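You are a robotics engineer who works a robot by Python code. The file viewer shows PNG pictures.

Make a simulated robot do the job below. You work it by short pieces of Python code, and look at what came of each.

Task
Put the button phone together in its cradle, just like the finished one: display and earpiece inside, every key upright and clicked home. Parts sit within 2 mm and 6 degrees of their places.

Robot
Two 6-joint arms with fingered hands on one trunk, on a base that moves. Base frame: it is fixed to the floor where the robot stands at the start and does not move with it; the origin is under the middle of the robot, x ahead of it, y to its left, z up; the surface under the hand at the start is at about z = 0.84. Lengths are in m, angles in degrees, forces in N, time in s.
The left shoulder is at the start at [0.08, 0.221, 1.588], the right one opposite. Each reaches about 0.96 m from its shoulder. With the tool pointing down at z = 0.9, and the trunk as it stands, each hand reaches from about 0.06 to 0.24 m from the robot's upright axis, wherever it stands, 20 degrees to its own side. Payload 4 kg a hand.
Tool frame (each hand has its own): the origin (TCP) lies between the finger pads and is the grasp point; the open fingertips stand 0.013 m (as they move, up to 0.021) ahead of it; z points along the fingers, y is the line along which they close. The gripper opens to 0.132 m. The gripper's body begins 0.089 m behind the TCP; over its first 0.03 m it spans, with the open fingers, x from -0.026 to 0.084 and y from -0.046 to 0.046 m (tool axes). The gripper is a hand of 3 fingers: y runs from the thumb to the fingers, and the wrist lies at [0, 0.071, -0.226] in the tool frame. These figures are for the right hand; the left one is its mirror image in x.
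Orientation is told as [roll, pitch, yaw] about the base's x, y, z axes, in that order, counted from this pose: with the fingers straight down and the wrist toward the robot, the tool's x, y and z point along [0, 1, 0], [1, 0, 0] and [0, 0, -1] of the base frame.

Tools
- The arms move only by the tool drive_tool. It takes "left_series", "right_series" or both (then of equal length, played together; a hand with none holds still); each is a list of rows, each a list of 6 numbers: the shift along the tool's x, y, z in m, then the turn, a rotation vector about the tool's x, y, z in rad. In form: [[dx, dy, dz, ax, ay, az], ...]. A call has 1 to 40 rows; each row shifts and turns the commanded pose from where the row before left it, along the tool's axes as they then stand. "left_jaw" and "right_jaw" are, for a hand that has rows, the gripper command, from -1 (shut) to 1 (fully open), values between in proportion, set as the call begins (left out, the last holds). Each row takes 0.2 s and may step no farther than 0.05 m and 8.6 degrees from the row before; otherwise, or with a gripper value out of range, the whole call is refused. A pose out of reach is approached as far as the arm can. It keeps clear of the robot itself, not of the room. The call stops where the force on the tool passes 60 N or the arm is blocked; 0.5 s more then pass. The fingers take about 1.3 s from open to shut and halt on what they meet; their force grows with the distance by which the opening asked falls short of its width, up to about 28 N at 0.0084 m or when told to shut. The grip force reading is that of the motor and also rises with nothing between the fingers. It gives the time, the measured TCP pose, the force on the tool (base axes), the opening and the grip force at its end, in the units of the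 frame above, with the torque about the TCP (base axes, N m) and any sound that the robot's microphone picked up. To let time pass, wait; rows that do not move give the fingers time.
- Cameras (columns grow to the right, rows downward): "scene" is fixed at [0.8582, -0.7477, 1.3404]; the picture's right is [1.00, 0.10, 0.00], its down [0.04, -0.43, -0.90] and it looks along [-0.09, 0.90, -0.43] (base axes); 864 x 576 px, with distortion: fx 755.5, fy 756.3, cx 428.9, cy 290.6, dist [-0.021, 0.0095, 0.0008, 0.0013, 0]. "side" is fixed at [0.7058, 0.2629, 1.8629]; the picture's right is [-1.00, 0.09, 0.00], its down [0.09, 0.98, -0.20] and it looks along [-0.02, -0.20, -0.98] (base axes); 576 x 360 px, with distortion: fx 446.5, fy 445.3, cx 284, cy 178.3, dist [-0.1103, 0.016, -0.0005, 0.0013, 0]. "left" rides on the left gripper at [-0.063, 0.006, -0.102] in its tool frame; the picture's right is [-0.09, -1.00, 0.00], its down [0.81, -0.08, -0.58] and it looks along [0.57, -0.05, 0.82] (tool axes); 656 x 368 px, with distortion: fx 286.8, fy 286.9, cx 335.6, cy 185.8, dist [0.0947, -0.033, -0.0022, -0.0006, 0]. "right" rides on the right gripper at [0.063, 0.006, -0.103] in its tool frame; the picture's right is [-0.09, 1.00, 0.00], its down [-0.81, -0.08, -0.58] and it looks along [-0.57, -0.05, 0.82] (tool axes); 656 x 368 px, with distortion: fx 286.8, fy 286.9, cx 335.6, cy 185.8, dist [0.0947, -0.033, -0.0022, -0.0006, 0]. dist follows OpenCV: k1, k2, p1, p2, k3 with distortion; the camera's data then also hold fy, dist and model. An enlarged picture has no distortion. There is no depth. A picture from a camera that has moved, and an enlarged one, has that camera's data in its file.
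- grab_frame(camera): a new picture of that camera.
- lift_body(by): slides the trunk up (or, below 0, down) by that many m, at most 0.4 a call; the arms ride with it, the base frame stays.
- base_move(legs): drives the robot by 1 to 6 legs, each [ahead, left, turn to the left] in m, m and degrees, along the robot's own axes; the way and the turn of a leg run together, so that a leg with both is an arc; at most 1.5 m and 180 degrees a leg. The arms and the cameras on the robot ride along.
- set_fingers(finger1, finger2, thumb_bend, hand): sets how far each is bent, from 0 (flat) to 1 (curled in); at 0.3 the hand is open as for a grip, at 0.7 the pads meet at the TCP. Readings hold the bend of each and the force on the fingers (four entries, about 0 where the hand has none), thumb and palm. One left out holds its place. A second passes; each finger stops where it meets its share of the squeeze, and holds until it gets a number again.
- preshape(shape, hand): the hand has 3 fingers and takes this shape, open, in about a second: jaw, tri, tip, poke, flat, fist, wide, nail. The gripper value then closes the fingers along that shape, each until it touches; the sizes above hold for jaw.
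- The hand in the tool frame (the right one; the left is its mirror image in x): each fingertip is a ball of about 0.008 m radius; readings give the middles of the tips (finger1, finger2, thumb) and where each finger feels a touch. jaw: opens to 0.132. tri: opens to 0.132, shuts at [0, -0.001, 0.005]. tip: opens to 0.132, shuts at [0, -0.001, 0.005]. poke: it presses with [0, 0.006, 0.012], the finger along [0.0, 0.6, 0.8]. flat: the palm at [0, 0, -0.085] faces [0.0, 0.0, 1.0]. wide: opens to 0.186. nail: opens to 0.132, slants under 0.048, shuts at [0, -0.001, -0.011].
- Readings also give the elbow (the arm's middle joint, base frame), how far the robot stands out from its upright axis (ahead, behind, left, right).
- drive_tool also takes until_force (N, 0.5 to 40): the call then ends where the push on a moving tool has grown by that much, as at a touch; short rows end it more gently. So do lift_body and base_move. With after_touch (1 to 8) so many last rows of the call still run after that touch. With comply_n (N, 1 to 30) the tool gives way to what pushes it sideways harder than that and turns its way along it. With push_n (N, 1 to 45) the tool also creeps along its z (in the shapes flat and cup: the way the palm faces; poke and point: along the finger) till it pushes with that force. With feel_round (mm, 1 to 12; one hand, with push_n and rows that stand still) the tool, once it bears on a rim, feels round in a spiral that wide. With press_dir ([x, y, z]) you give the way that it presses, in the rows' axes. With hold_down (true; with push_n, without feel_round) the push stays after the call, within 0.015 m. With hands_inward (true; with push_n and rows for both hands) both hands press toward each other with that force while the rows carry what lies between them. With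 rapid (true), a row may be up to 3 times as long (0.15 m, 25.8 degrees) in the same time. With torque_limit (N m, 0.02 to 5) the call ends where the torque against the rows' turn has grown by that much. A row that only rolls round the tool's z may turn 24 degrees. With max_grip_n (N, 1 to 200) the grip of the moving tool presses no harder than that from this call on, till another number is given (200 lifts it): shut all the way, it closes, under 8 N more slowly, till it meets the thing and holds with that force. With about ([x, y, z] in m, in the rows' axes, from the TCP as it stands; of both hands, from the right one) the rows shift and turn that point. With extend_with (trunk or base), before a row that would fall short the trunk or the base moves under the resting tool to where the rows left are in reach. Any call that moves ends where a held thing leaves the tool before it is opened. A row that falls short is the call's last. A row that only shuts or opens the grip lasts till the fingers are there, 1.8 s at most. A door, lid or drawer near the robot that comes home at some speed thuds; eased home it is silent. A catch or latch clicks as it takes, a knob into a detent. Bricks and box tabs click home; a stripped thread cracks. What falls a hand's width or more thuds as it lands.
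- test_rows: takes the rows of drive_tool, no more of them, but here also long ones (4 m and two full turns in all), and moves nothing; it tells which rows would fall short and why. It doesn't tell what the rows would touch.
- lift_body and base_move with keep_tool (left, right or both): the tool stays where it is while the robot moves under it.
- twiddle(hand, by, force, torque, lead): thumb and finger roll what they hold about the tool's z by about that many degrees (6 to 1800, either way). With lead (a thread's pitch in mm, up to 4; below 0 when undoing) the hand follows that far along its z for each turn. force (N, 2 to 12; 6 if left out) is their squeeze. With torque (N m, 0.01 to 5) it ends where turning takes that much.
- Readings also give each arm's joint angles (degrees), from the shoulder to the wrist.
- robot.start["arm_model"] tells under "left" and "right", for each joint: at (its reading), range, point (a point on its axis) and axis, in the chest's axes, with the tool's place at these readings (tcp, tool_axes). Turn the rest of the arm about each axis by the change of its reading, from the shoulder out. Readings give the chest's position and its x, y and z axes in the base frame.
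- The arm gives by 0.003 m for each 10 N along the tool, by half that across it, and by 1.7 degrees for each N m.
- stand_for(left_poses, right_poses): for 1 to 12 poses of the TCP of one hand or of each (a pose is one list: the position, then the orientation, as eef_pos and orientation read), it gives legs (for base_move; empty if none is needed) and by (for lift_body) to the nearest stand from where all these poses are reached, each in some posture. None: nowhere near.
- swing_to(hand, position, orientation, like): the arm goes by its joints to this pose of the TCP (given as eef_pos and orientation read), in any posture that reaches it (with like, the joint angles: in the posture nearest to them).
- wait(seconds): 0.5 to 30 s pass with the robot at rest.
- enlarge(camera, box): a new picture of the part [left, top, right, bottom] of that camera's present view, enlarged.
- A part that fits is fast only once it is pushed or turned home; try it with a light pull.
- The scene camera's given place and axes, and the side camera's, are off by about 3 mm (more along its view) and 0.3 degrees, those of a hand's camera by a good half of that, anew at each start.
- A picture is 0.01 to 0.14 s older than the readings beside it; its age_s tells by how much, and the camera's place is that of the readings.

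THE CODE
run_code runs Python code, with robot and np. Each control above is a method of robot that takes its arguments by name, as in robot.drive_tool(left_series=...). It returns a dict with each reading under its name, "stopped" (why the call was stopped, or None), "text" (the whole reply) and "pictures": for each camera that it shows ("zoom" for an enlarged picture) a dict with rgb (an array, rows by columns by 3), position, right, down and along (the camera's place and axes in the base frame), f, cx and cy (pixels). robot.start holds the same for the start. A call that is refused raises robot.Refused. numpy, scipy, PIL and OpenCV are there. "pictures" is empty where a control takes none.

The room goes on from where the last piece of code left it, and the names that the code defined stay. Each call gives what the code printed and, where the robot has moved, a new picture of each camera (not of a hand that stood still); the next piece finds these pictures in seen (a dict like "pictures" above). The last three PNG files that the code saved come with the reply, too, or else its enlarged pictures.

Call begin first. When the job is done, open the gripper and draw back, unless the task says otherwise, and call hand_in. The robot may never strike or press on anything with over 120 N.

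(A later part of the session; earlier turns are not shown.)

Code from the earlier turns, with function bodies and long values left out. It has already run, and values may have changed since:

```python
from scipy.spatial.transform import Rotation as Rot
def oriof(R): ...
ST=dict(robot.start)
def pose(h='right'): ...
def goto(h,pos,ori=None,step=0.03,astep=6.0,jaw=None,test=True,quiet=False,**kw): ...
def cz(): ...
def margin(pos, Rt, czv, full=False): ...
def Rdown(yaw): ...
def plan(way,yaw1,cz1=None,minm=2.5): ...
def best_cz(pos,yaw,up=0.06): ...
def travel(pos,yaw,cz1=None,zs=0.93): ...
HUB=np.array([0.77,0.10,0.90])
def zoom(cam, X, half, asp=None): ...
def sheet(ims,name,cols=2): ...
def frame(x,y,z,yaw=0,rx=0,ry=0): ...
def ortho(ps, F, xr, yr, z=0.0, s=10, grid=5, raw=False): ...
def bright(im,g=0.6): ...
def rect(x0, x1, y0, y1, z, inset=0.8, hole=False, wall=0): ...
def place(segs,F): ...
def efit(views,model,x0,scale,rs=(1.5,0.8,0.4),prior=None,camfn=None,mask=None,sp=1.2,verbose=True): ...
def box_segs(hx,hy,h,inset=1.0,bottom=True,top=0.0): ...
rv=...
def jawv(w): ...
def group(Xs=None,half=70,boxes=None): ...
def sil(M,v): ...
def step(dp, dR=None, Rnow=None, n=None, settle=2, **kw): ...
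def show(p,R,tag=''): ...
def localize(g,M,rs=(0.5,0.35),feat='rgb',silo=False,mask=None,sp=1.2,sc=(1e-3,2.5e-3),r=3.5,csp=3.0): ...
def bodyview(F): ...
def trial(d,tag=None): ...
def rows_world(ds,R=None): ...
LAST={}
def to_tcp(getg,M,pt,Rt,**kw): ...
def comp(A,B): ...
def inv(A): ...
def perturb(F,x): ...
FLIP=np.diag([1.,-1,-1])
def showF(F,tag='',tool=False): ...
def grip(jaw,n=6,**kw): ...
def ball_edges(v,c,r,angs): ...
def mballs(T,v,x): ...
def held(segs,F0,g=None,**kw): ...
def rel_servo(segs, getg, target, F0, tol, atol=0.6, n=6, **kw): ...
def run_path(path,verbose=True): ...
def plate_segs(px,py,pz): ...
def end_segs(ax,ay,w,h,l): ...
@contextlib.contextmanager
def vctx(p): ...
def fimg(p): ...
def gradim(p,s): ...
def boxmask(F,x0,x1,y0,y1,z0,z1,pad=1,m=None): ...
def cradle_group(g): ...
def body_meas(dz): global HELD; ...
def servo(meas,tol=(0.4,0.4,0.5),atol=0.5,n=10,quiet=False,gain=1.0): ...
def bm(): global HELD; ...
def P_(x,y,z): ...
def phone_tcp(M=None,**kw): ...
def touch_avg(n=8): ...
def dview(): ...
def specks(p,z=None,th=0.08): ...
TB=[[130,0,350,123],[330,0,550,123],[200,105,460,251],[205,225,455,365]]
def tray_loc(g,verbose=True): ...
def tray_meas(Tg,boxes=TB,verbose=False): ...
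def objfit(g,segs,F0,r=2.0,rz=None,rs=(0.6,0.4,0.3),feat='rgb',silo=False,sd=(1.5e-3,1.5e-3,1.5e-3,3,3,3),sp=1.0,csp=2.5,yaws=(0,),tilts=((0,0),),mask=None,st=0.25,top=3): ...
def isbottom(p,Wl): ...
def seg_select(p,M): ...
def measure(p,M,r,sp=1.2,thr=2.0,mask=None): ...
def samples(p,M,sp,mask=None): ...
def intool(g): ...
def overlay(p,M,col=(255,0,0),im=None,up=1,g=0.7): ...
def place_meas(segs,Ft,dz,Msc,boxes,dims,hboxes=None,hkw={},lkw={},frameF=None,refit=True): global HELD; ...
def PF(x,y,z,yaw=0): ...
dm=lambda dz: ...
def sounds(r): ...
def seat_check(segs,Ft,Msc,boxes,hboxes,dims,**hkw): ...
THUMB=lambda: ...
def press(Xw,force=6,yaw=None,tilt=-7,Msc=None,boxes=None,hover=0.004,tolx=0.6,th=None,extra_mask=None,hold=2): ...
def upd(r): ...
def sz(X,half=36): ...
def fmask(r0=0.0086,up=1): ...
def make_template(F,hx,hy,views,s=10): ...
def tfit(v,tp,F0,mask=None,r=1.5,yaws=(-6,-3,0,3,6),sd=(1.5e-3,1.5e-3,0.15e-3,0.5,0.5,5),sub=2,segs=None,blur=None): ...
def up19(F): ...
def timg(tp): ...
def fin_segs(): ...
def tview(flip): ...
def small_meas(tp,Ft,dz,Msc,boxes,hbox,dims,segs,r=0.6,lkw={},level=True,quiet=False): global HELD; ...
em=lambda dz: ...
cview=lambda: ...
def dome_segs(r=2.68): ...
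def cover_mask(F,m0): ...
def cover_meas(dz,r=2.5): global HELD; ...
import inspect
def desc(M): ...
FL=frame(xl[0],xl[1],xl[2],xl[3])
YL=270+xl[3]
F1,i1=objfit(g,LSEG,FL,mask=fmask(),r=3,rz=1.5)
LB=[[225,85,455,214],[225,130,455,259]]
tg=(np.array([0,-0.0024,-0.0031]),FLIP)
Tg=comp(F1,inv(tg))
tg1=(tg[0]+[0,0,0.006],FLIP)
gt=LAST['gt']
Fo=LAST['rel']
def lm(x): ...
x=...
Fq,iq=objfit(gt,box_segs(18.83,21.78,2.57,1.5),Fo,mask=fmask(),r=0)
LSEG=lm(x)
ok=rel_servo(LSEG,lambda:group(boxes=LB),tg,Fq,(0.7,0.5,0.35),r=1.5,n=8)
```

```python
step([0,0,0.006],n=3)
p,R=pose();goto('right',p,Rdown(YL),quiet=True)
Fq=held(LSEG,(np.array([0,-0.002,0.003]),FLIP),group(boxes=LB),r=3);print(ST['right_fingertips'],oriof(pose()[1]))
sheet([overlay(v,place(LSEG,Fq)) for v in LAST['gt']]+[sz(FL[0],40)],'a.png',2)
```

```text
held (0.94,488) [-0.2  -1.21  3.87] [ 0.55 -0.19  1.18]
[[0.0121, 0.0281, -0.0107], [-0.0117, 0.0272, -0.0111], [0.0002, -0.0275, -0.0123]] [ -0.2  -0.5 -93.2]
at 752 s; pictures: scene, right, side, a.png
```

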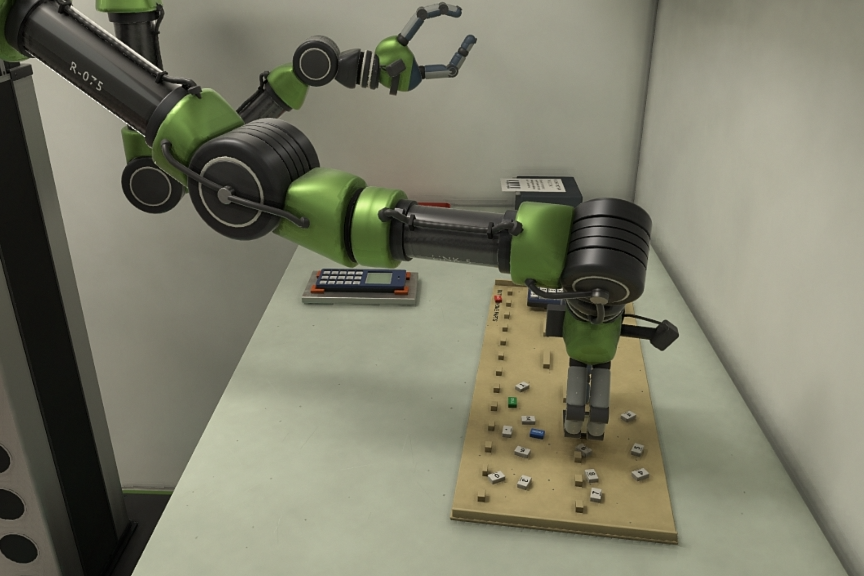

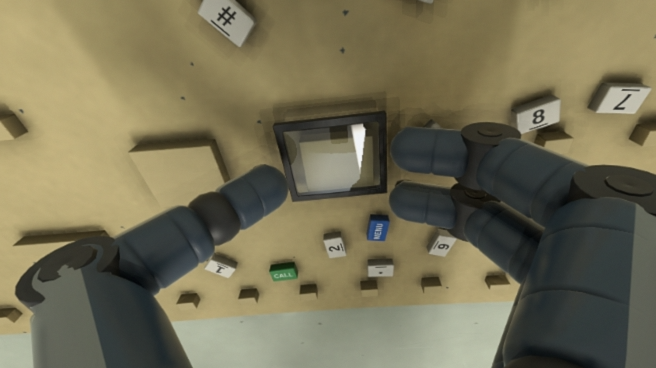

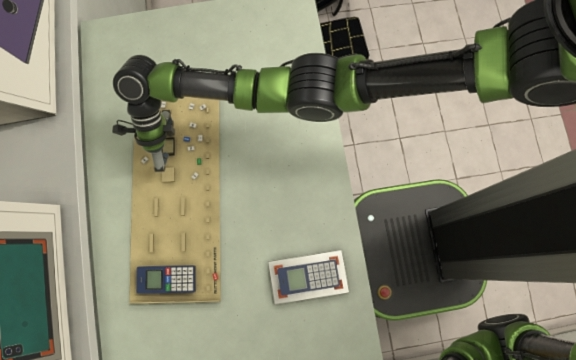

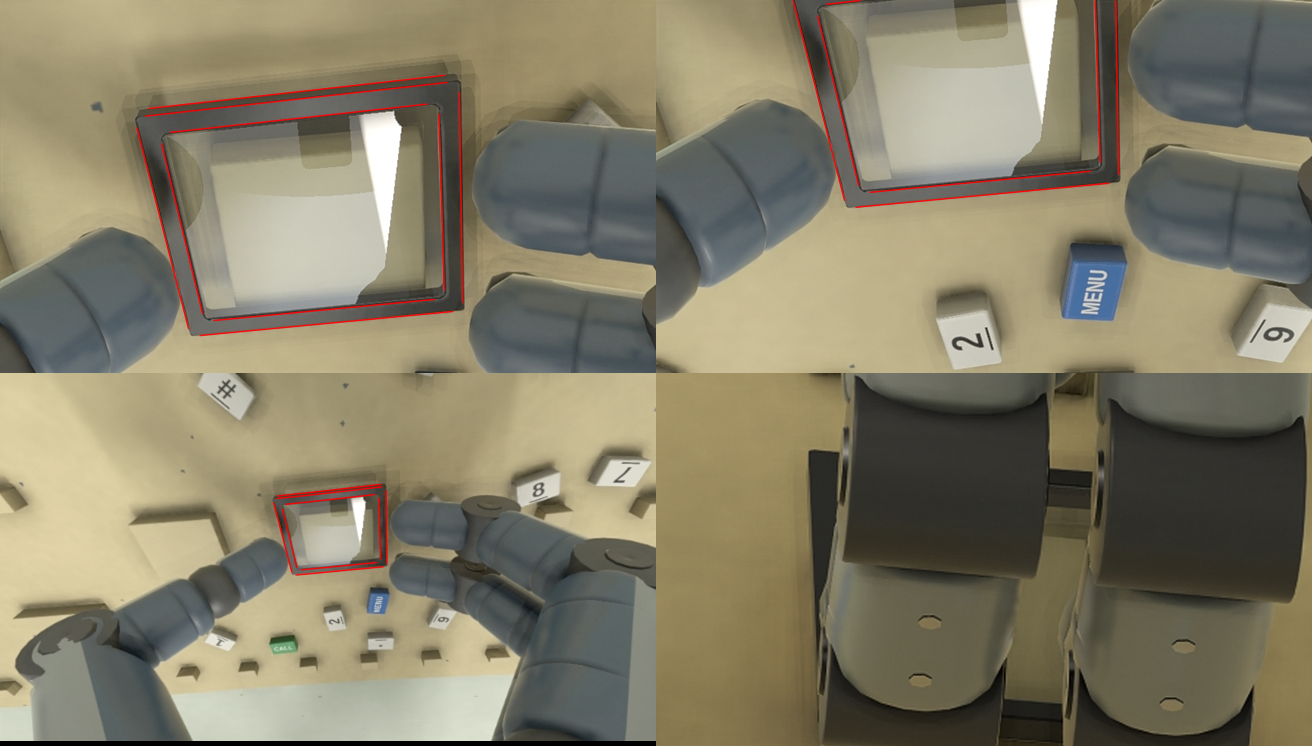

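```python
def rel_servo2(fit,target,F0,tol,ytol=0.8,n=8,quiet=False):
    # like rel_servo, but only turns about the vertical
    st={'F':F0}
    def meas():
        F=fit(st['F']);R=pose()[1];LAST['rel']=F
        Dl=F[1]@target[1].T;a=np.arctan2(Dl[1,0]-Dl[0,1],Dl[0,0]+Dl[1,1]);Rz=Rot.from_euler('z',a).as_matrix()
        st['F']=(target[0].copy(),Rz.T@F[1]);return R@(F[0]-Rz@target[0]),R@Rz@R.T,R
    return servo(meas,tol,(3,3,ytol),n,quiet=True)
tg=(np.array([0,-0.0021,-0.0027]),FLIP)
fitL=lambda F:held(LSEG,F,group(boxes=LB),r=1.5)
ok=rel_servo2(fitL,(tg[0]+[0,0,0.003],FLIP),Fq,(0.7,0.6,0.8))
ok=ok and rel_servo2(fitL,tg,LAST['rel'],(0.8,0.6,0.35))
if ok:
    r=grip(-1,10,max_grip_n=5)
    HELD=held(LSEG,tg,group(boxes=LB),r=2)
    r=step([0,0,0.008],n=4)
    HELD=held(LSEG,HELD,group(boxes=LB),r=2)
    sheet([overlay(v,place(LSEG,HELD)) for v in LAST['gt']]+[sz(FL[0],40)],'a.png',2)
```

```text
held (0.94,488) [-0.19 -1.21  3.86] [ 0.54 -0.2   1.18]
held (0.95,488) [ 0.26 -1.48  0.17] [ 0.3  -0.07  0.3 ]
held (0.93,493) [-0.05 -1.98 -0.37] [ 0.29 -0.27  0.31]
  [2] err tool mm [-0.04  0.12 -0.67] deg [0.   0.   0.31] OK
held (0.91,484) [-0.03 -2.26 -0.42] [ 0.41 -0.3   0.23]
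held (0.94,471) [ 0.67 -2.72 -3.04] [ 0.39 -0.74  0.26]
held (0.93,503) [-0.69 -2.04 -2.33] [ 0.46 -0.75  0.22]
held (0.96,484) [-0.06 -2.13 -2.26] [ 0.32 -0.22  0.27]
held (0.94,479) [ 0.9  -2.13 -4.43] [-1.7  -0.73  0.27]
held (0.92,494) [-0.55 -2.32 -2.28] [ 0.44 -0.75  0.23]
held (0.93,485) [ 0.07 -2.   -2.48] [ 0.43 -0.79  0.21]
  [6] err tool mm [0.08 0.1  0.22] deg [0.   0.   0.21] OK
grip: open 0.0002 gf 5.0 [0.0, 0.1, 0.0, 0.0, 0.0, 0.0] F [0.2, -0.1, -0.1] [[0.0119, 0.0047, -0.011], [-0.0125, 0.006, -0.0108], [0.0006, -0.0037, -0.0132]] None
held (0.76,70) [-2.94 -1.01  0.12] [ 0.26 -4.88 -0.9 ]
held (0.66,67) [-5.14  0.98  2.59] [-0.4   7.79 -0.6 ]
at 765 s; pictures: scene, right, side, a.png
```

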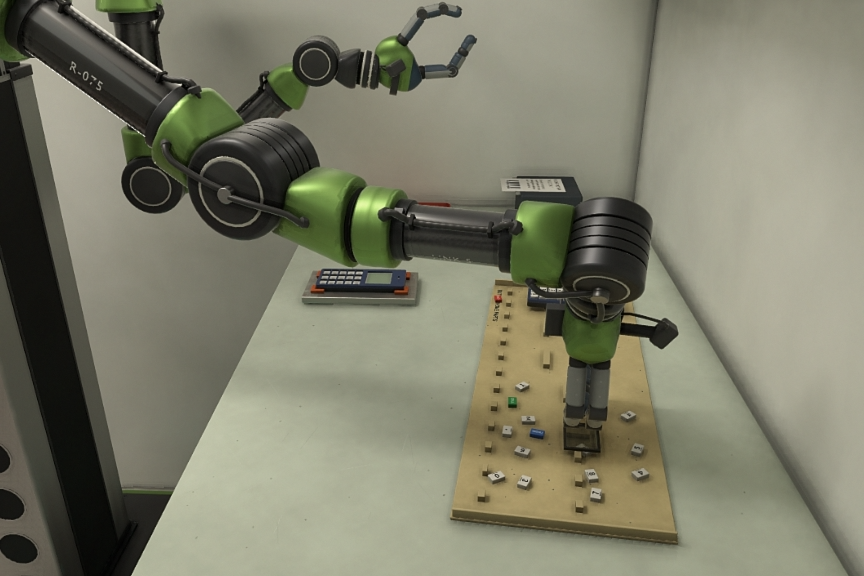

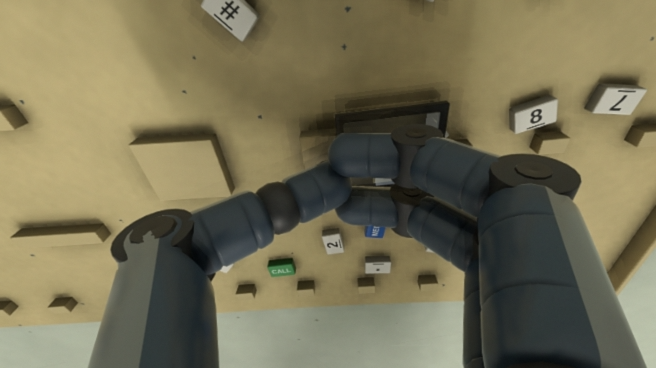

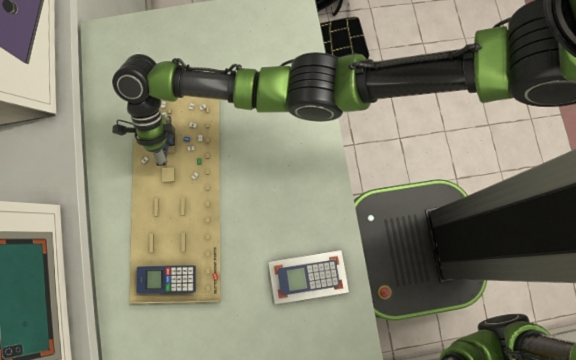

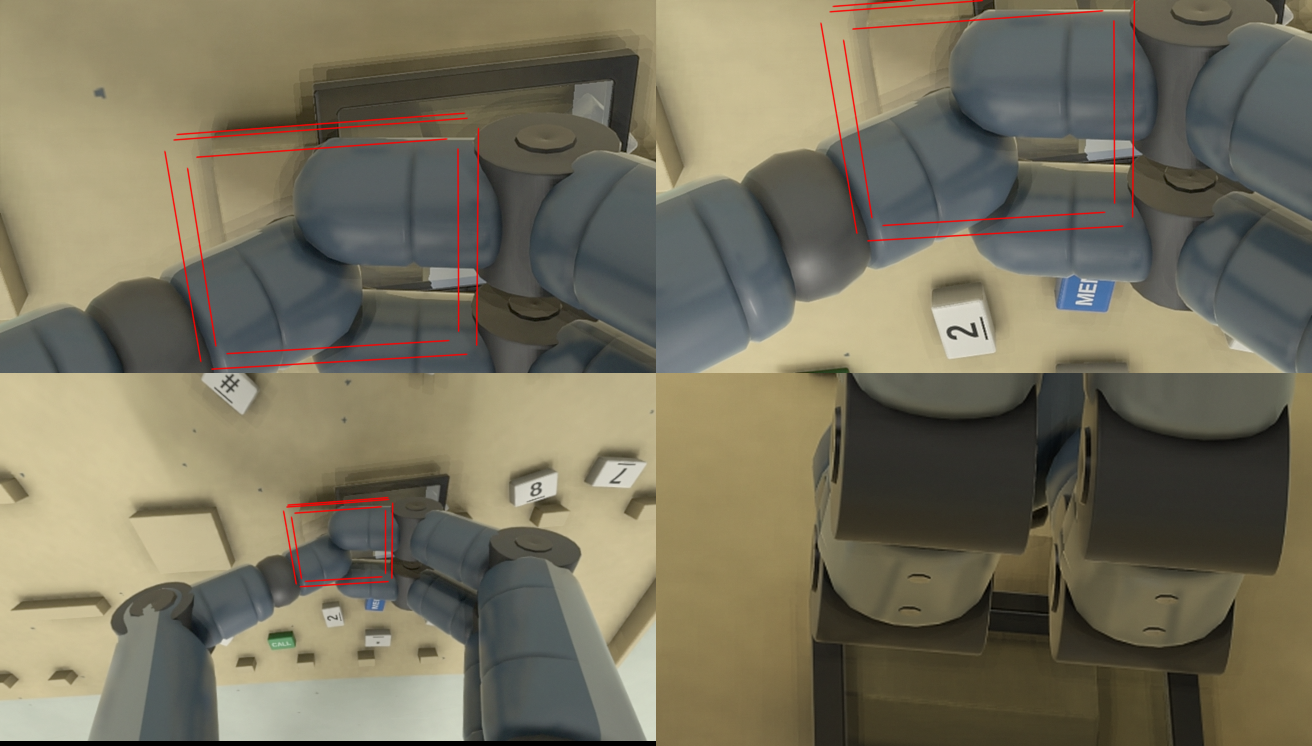

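```python
step([0,0,0.015],n=3)
grip(jawv(0.040),7)
goto('right',pose()[0]+[0,-0.022,0],Rdown(YL),quiet=True)
g=group([FL[0]+[0,-0.022,0]],110)
sheet([g[0],sz(FL[0]+[0,-0.022,0],36)],'a.png',2)
```

```text
grip: open 0.0389 gf 0.0 [0.0, 0.0, 0.1, 0.0, 0.1, 0.0] F [-0.2, 0.6, -0.5] [[0.0115, 0.0277, -0.0098], [-0.0125, 0.0281, -0.0112], [0.0006, -0.0293, -0.0119]] None
at 771 s; pictures: scene, right, side, a.png
```

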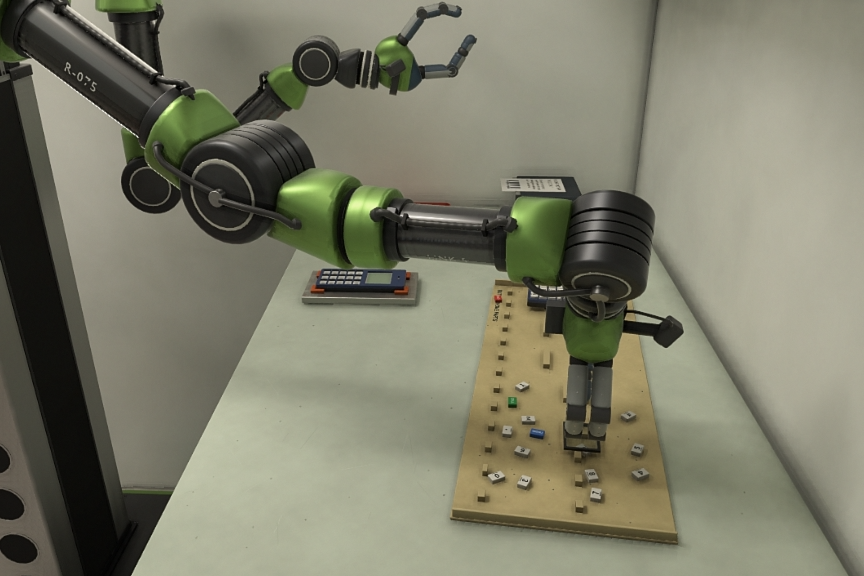

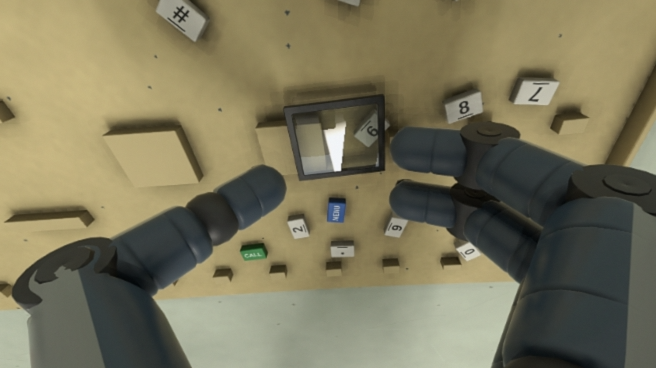

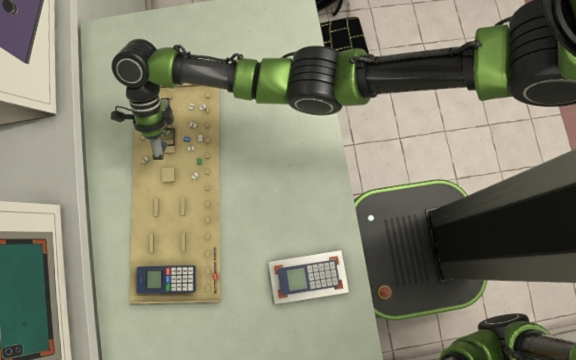

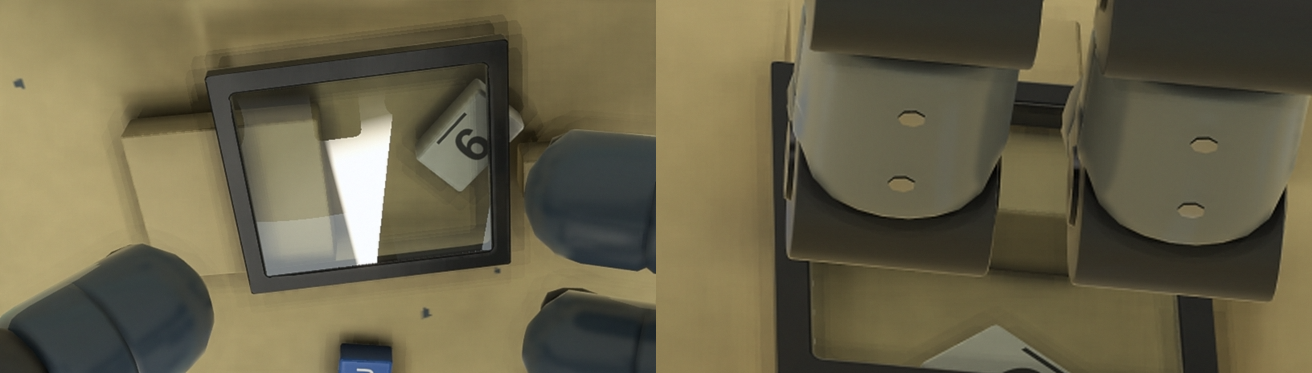

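```python
g=group(boxes=TB);i0=tray_loc(g)
F0=frame(FL[0][0]+0.001,FL[0][1]-0.024,FL[0][2],-2)
F1,i1=objfit([g[2],g[-1]],LSEG,F0,mask=fmask(),r=4,rz=2,yaws=(-3,0,3),tilts=((0,0),(5,0)));showF(F1,'lens');print(i1['inl'])
im=ortho(g,frame(0.955,-0.075,0.8506,0),(-45,45),(-45,45),0,8)
sheet([bright(im,0.7),overlay(g[2],place(LSEG,F1))],'a.png',2)
for y in (357,177,87,267): print(y,best_cz(F1[0]+[0,0,0.013],y),best_cz(P_(57,0,15),y+6))
```

```text
specks 7 rms 0.06 [-1.1  0.6 -0.6  0.3 -0.5  0.1]
lens [954.43 -74.42 854.06] [ 3.45 -0.94 -2.44]
0.9866666666666667
357 (1.18, -24.085146834320568) (1.5800000000000003, -1.173631588308126)
177 (1.5100000000000002, -0.8006594785422863) (1.33, 18.543991410751744)
87 (1.33, 14.037278057633387) (1.5800000000000003, 6.391538376302449)
267 (1.33, 10.143895024274542) (1.37, 14.391183676960523)
at 771 s; pictures: a.png
```

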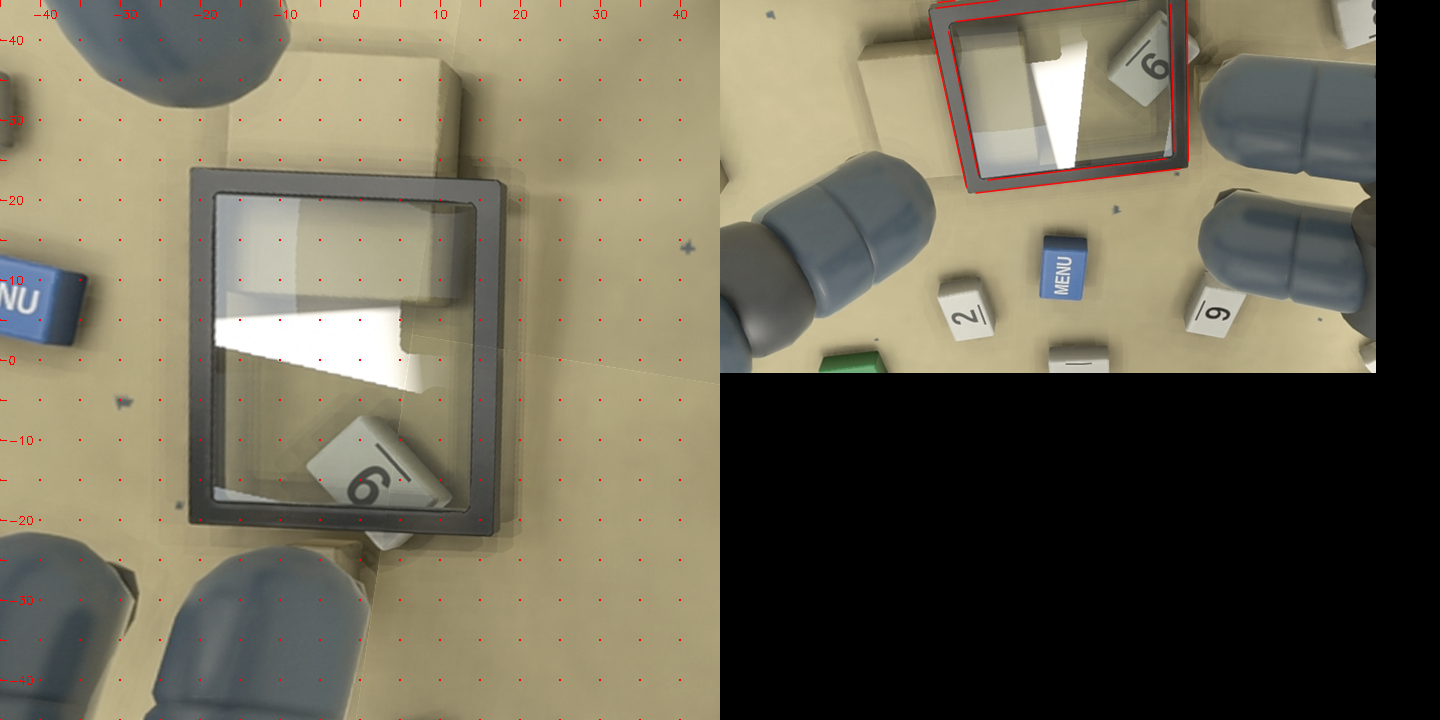

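```python
LV=[g];p0=pose()[0]
for d in ([0.035,0,0.0],[0.03,0.035,0.005],[0.03,-0.035,0.005],[-0.025,0,0.0]):
    goto('right',p0+d,Rdown(YL),quiet=True)
    gg=group(boxes=TB);u=group([F1[0]],100);gg=gg[:-1]+[u[0],gg[-1]];tray_loc(gg);LV.append(gg)
vs=[LV[0][2]]+[gg[-2] for gg in LV[1:]]
sheet([overlay(v,place(LSEG,F1)) for v in vs],'a.png',2)
```

```text
specks 9 rms 0.09 [-1.   1.5 -1.1 -0.8 -0.7 -0.4]
  specks 7 rms 0.07 [ 0.   0.4  0.  -0.9 -1.  -0.9]
  specks 9 rms 0.10 [-0.4  0.4 -0.5 -0.9 -1.  -0.3]
  specks 5 rms 0.11 [-0.9 -0.1 -0.5 -1.1 -1.  -0.3]
at 775 s; pictures: scene, right, side, a.png
```

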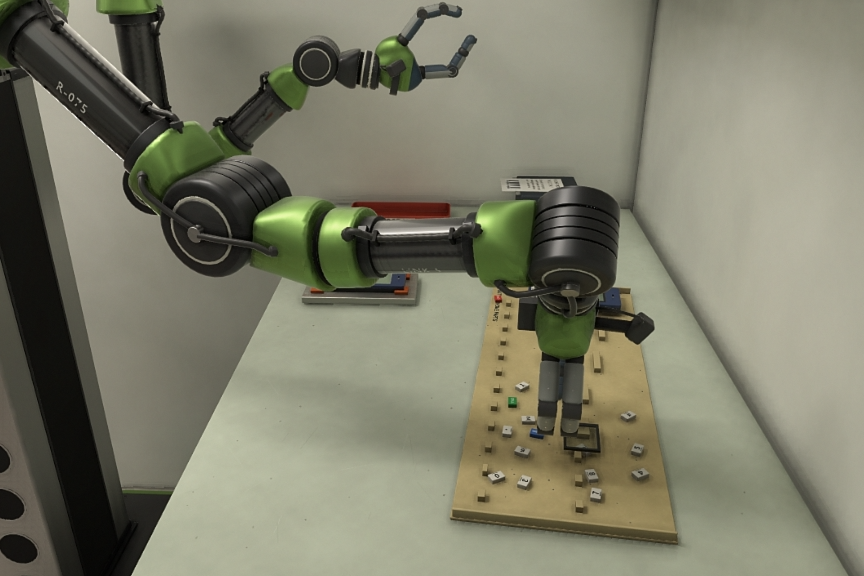

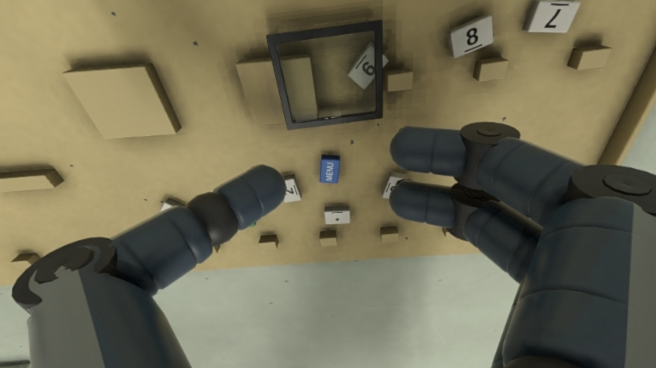

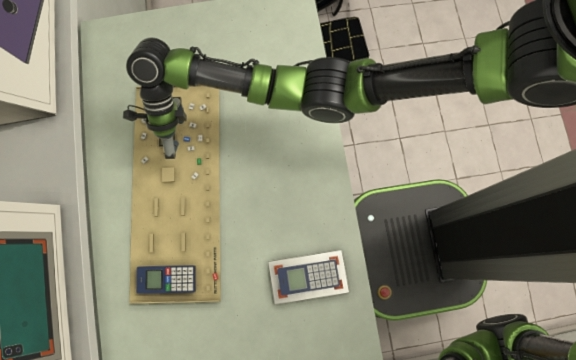

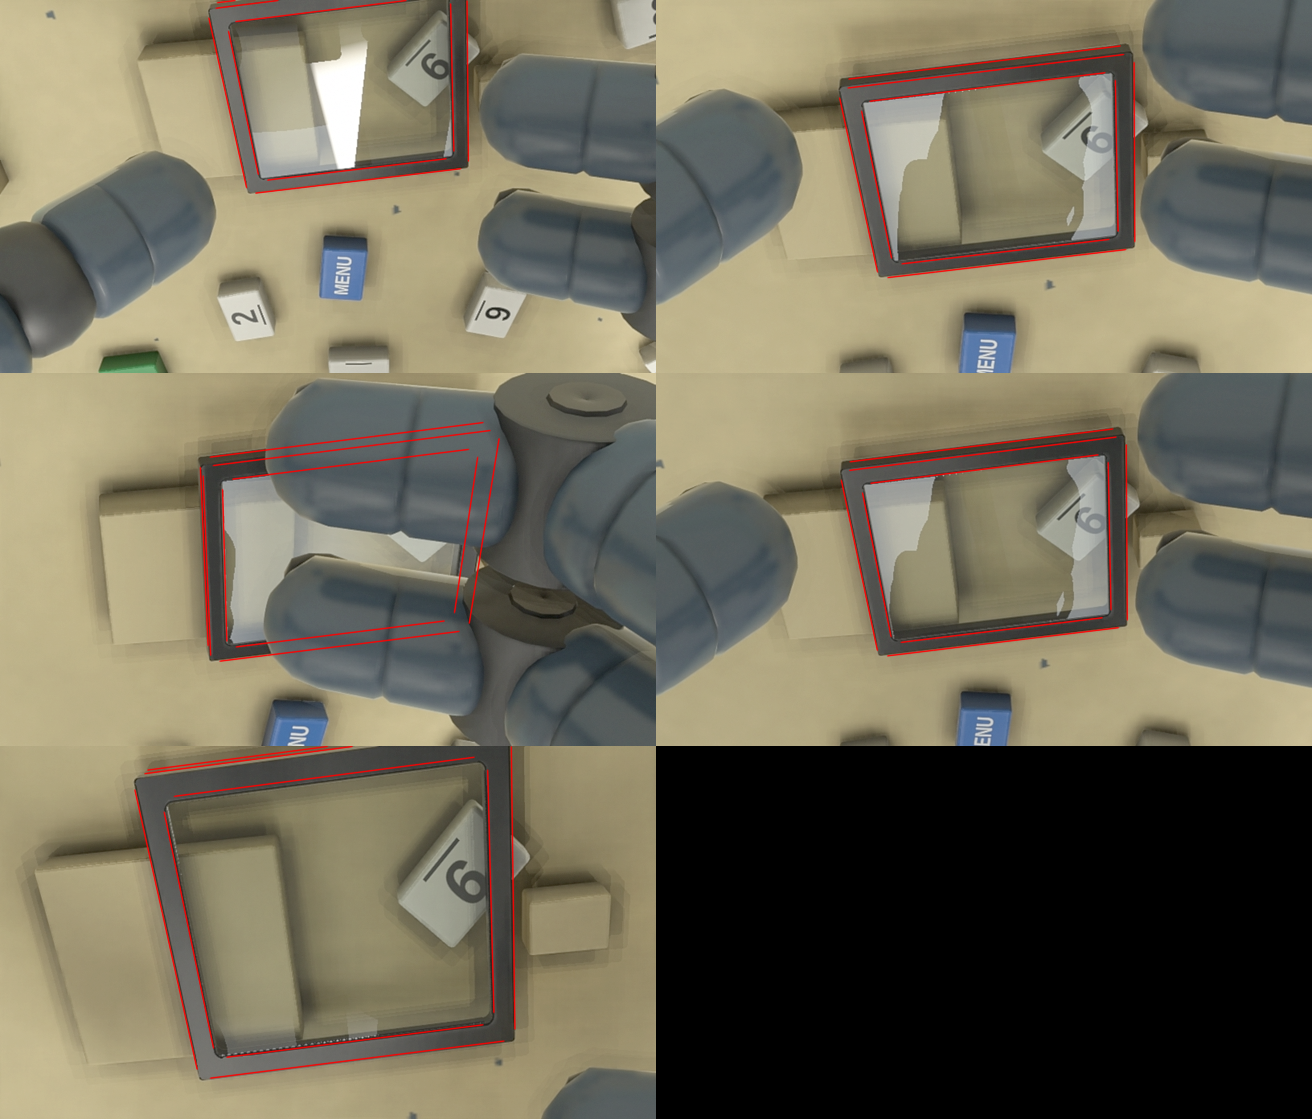

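```python
def lm2(x): return box_segs(18.87+x[6],21.74+x[7],2.57+x[10],1.5)+rect(-16.17-x[8],16.17+x[8],-18.95-x[9],18.95+x[9],0,1.5,True,0)
vs2=[vs[0],vs[1],vs[2],vs[3],vs[4]]
x,info=efit(vs2,lambda x:place(lm2(x),perturb(F1,x[:6])),np.zeros(11),[1e-3]*3+[2,2,2]+[0.5]*5,rs=(0.8,0.4,0.3),mask=fmask());print((x[:3]*1000).round(2),x[3:].round(2),info['sd'][:3]*1000)
F2=perturb(F1,x[:6]);showF(F2,'lens')
im=ortho(vs[4],frame(0.955,-0.075,0.8506,0),(-25,25),(-45,45),0,9)
im2=ortho(vs[1],frame(0.955,-0.075,0.8506,0),(-25,25),(-45,45),0,9)
sheet([bright(im,0.7),bright(im2,0.7)],'a.png',2)
```

```text
edges 966 inliers 0.88
[-0.5   0.09 -0.94] [-0.22  0.33  0.03  0.06  0.14 -0.    0.17  0.14] [0.0107 0.0047 0.0217]
lens [953.93 -74.32 853.13] [ 3.22 -0.61 -2.39]
at 775 s; pictures: a.png
```

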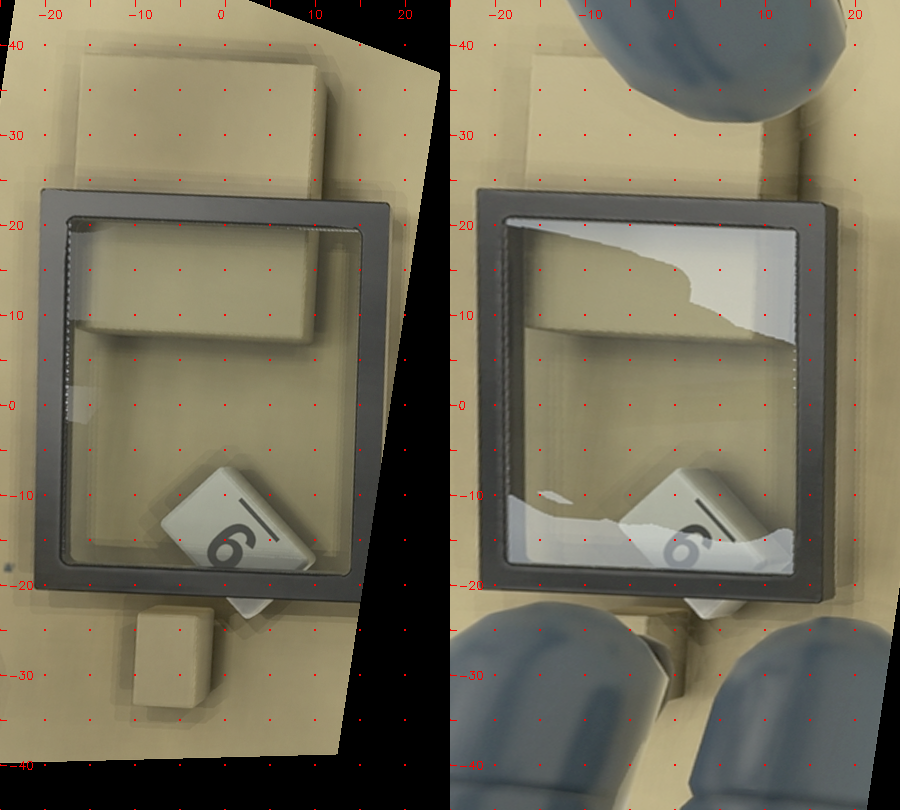

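```python
LSEG=lm2(x);FL2=F2
Cs=np.array([0.8582,-0.7477,1.3404])
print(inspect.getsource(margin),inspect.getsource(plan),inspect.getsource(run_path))
czs=np.arange(1.2,1.58,0.04)
for Pp in ([0.72,-0.25,0.95],[0.68,-0.3,1.0],[0.7,-0.1,0.93],[0.62,-0.3,1.0]):
    l=np.array(Pp)-Cs;l/=np.linalg.norm(l)
    for s in (1,-1):
        xx=s*l;zz=np.array([0,0,-1.])-l*(-l[2]);zz/=np.linalg.norm(zz);Rr=np.stack([xx,np.cross(zz,xx),zz],1)
        print(Pp,s,oriof(Rr),margin(np.array(Pp),Rr,czs).round(0))
```

```text
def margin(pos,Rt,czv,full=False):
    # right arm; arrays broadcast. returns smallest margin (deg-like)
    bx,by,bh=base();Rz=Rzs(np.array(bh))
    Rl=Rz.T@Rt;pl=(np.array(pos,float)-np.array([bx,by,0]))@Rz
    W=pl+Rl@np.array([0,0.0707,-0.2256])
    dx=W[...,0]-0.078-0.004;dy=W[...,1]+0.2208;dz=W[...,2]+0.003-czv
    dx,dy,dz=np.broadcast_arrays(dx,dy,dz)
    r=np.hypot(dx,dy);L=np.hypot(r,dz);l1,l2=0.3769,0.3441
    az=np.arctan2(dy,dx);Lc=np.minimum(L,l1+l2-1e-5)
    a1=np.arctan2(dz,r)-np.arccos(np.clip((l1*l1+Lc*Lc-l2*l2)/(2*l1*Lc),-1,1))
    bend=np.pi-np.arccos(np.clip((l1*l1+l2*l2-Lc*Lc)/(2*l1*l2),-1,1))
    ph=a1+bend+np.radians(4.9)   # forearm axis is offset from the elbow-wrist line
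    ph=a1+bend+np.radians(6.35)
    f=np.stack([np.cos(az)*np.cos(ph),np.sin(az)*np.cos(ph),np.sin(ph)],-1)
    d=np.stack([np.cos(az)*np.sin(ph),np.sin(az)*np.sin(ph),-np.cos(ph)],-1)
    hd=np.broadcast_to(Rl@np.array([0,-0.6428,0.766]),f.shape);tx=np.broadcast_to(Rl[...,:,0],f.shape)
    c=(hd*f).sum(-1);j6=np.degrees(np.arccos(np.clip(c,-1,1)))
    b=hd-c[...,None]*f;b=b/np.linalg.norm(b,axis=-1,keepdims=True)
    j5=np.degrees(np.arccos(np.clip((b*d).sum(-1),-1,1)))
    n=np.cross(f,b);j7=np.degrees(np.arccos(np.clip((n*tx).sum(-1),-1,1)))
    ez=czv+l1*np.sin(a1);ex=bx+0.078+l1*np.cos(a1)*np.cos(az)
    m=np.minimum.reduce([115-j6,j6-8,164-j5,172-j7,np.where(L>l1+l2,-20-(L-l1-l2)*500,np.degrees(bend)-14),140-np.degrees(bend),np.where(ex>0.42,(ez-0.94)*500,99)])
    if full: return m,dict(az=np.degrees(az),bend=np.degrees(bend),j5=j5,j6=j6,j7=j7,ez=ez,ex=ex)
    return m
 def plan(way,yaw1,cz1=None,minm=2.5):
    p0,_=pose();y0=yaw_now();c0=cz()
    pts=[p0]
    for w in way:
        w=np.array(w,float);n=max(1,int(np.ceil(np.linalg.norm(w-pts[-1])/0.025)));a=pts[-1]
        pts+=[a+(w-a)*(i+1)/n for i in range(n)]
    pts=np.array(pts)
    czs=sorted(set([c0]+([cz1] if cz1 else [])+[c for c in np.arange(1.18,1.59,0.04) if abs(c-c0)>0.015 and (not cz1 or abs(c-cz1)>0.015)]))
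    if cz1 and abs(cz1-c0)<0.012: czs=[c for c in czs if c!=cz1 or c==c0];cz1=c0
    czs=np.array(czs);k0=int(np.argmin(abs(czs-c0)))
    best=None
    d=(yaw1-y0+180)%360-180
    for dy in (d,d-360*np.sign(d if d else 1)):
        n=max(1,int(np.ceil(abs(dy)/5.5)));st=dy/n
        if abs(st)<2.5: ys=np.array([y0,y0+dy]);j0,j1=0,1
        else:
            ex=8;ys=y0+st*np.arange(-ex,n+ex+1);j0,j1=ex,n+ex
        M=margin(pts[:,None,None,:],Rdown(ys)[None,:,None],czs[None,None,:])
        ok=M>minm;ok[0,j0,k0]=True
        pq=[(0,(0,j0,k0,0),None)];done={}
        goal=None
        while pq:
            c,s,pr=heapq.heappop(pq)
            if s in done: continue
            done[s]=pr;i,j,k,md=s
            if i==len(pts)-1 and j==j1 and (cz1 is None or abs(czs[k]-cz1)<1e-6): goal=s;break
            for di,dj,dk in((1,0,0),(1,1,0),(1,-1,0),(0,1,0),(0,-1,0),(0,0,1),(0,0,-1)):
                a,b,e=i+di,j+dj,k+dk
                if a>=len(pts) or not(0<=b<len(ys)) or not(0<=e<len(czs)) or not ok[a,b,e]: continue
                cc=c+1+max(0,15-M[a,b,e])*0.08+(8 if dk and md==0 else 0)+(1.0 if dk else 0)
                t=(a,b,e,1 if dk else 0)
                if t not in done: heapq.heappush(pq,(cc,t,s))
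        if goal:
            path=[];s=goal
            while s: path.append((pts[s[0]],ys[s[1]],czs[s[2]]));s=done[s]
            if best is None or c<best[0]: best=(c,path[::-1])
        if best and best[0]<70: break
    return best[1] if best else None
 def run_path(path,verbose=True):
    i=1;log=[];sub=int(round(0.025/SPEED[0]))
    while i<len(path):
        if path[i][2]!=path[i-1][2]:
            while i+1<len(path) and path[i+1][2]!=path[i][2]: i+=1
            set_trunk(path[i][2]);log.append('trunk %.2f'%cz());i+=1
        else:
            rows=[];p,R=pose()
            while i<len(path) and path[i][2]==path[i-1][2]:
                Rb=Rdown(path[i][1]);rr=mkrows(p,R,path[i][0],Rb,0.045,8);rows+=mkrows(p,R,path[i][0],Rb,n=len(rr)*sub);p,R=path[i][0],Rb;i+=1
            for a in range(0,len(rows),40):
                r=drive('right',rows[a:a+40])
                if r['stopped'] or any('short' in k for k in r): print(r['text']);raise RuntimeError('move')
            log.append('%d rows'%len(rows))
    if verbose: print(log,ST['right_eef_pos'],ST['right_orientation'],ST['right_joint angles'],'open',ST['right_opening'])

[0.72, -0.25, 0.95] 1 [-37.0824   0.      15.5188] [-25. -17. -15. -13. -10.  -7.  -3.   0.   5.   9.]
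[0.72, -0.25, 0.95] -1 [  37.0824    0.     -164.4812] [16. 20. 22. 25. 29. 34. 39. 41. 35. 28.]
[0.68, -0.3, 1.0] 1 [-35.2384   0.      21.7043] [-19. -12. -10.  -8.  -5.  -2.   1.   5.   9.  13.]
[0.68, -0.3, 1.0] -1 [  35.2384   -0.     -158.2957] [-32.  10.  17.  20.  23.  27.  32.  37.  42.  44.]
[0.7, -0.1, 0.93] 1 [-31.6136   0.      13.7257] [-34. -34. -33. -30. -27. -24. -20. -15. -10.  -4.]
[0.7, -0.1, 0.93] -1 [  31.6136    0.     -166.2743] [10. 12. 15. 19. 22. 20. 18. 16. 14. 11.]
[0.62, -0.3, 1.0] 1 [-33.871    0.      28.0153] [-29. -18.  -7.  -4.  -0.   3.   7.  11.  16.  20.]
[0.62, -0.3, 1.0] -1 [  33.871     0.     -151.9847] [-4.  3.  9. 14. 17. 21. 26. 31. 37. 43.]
at 775 s; pictures: none, as the robot has not moved
```

```python
Pp=np.array([0.72,-0.25,0.95]);l=Pp-Cs;l/=np.linalg.norm(l);xx=-l;zz=np.array([0,0,-1.])-l*(-l[2]);zz/=np.linalg.norm(zz);Rr=np.stack([xx,np.cross(zz,xx),zz],1)
travel(Pp,250,1.40)
p,R=pose()
rv=Rot.from_matrix(Rr@R.T).as_rotvec();print([float(margin(Pp,Rot.from_rotvec(rv*t).as_matrix()@R,cz()).round(0)) for t in np.linspace(0,1,11)])
```

```text
Traceback (most recent call last):
  File "code112", line 2, in <module>
    travel(Pp,250,1.40)
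    ~~~~~~^^^^^^^^^^^^^
  File "code16", line 76, in travel
    raise RuntimeError('no path')
RuntimeError: no path
at 775 s; pictures: none, as the robot has not moved
```

```python
for y in range(180,300,10): print(y,margin(Pp,Rdown(y),czs).round(0))
print(pose()[0],cz(),HUB)
```

```text
180 [-20.  -9.   4.  17.  21.  24.  26.  29.  32.  35.]
190 [-18.  -7.   5.  14.  19.  25.  30.  36.  41.  46.]
200 [-16.  -6.   5.  10.  15.  20.  25.  31.  36.  42.]
210 [-14.  -3.   1.   6.  10.  15.  20.  25.  30.  36.]
220 [-11.  -7.  -3.   1.   6.  10.  15.  20.  25.  30.]
230 [-14. -11.  -7.  -4.   0.   5.   9.  14.  19.  24.]
240 [-18. -15. -12.  -9.  -5.  -1.   3.   8.  13.  18.]
250 [-23. -20. -17. -14. -10.  -6.  -2.   3.   8.  13.]
260 [-27. -25. -23. -19. -16. -12.  -7.  -3.   3.   8.]
270 [-32. -30. -28. -25. -21. -17. -12.  -7.  -2.   4.]
280 [-38. -36. -33. -30. -26. -22. -17. -12.  -6.   0.]
290 [-43. -41. -38. -35. -31. -26. -21. -16. -10.  -3.]
[ 0.9272 -0.0742  0.8761] 1.3296 [0.77 0.1  0.9 ]
at 775 s; pictures: none, as the robot has not moved
```

```python
travel(Pp,205,1.45)
goto('right',Pp,Rr)
def prof(half=40):
    p,R=pose();zc=0.008 if ST['right_shape']!='nail' else -0.006
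    v=zoom('scene',p+R@[0,0,zc],half);return v
PR={}
def prof_im(v,xo):
    p,R=v['tcp'];F=(p+R@[xo,0,0],np.stack([R[:,1],-R[:,2],-R[:,0]],1))
    return v
for sh,ops in(('nail',(0.038,0.010,0.004)),('jaw',(0.030,0.010,0.003))):
    upd(robot.preshape(shape=sh,hand='right'))
    for o in ops:
        grip(jawv(o),8,max_grip_n=5);v=prof(72 if o>0.02 else 50);v['tcp']=pose();v['tips']=np.array(ST['right_fingertips']);v['op']=ST['right_opening'];PR[(sh,o)]=v
sheet([bright(v['rgb'],0.6) for v in PR.values()],'a.png',2)
```

```text
['2 rows', 'trunk 1.45', '12 rows'] [0.7185, -0.251, 0.9506] [-0.3, 0.0, -154.9] [43.8, 12.6, 0.0, 97.9, 35.9, -91.0, 121.8] open 0.0391
t=783.6 right [0.7211, -0.2491, 0.9499] [37.3, -0.1, -164.4] F [0.3, -0.6, 0.8] open 0.0391 gf 0.1 stop: None
grip: open 0.0384 gf 0.1 [0.0, 0.0, 0.1, 0.0, 0.0, 0.0] F [0.7, 0.7, 0.6] [[0.0114, 0.0272, -0.0111], [-0.0126, 0.0285, -0.0108], [0.0002, -0.0281, -0.0123]] None
grip: open 0.0095 gf 0.1 [0.0, 0.0, 0.1, 0.0, 0.0, 0.1] F [-0.1, 0.4, 0.5] [[0.0123, 0.0132, -0.0112], [-0.0119, 0.0136, -0.0108], [-0.0004, -0.0138, -0.0124]] None
grip: open 0.003 gf 0.1 [0.0, 0.0, 0.1, 0.0, 0.0, 0.0] F [0.1, 0.9, -0.1] [[0.0132, 0.0103, -0.0096], [-0.0118, 0.0098, -0.0105], [-0.0001, -0.0114, -0.0115]] None
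grip: open 0.0302 gf 0.1 [0.1, 0.0, 0.0, 0.1, 0.1, 0.0] F [0.2, 0.3, -0.1] [[0.0123, 0.0236, 0.0049], [-0.0115, 0.0237, 0.0046], [0.0003, -0.0232, 0.0039]] None
grip: open 0.0092 gf 0.1 [0.1, 0.0, 0.0, 0.0, 0.0, 0.0] F [-0.1, 0.1, -0.7] [[0.0123, 0.0129, 0.0061], [-0.0118, 0.013, 0.0056], [0.0003, -0.0141, 0.0042]] None
grip: open 0.0032 gf 0.1 [0.0, 0.0, 0.1, 0.1, 0.0, 0.0] F [-0.5, -0.5, 0.3] [[0.012, 0.0095, 0.0056], [-0.0123, 0.0082, 0.0049], [-0.0001, -0.0116, 0.0033]] None
at 804 s; pictures: scene, right, left, side, a.png
```

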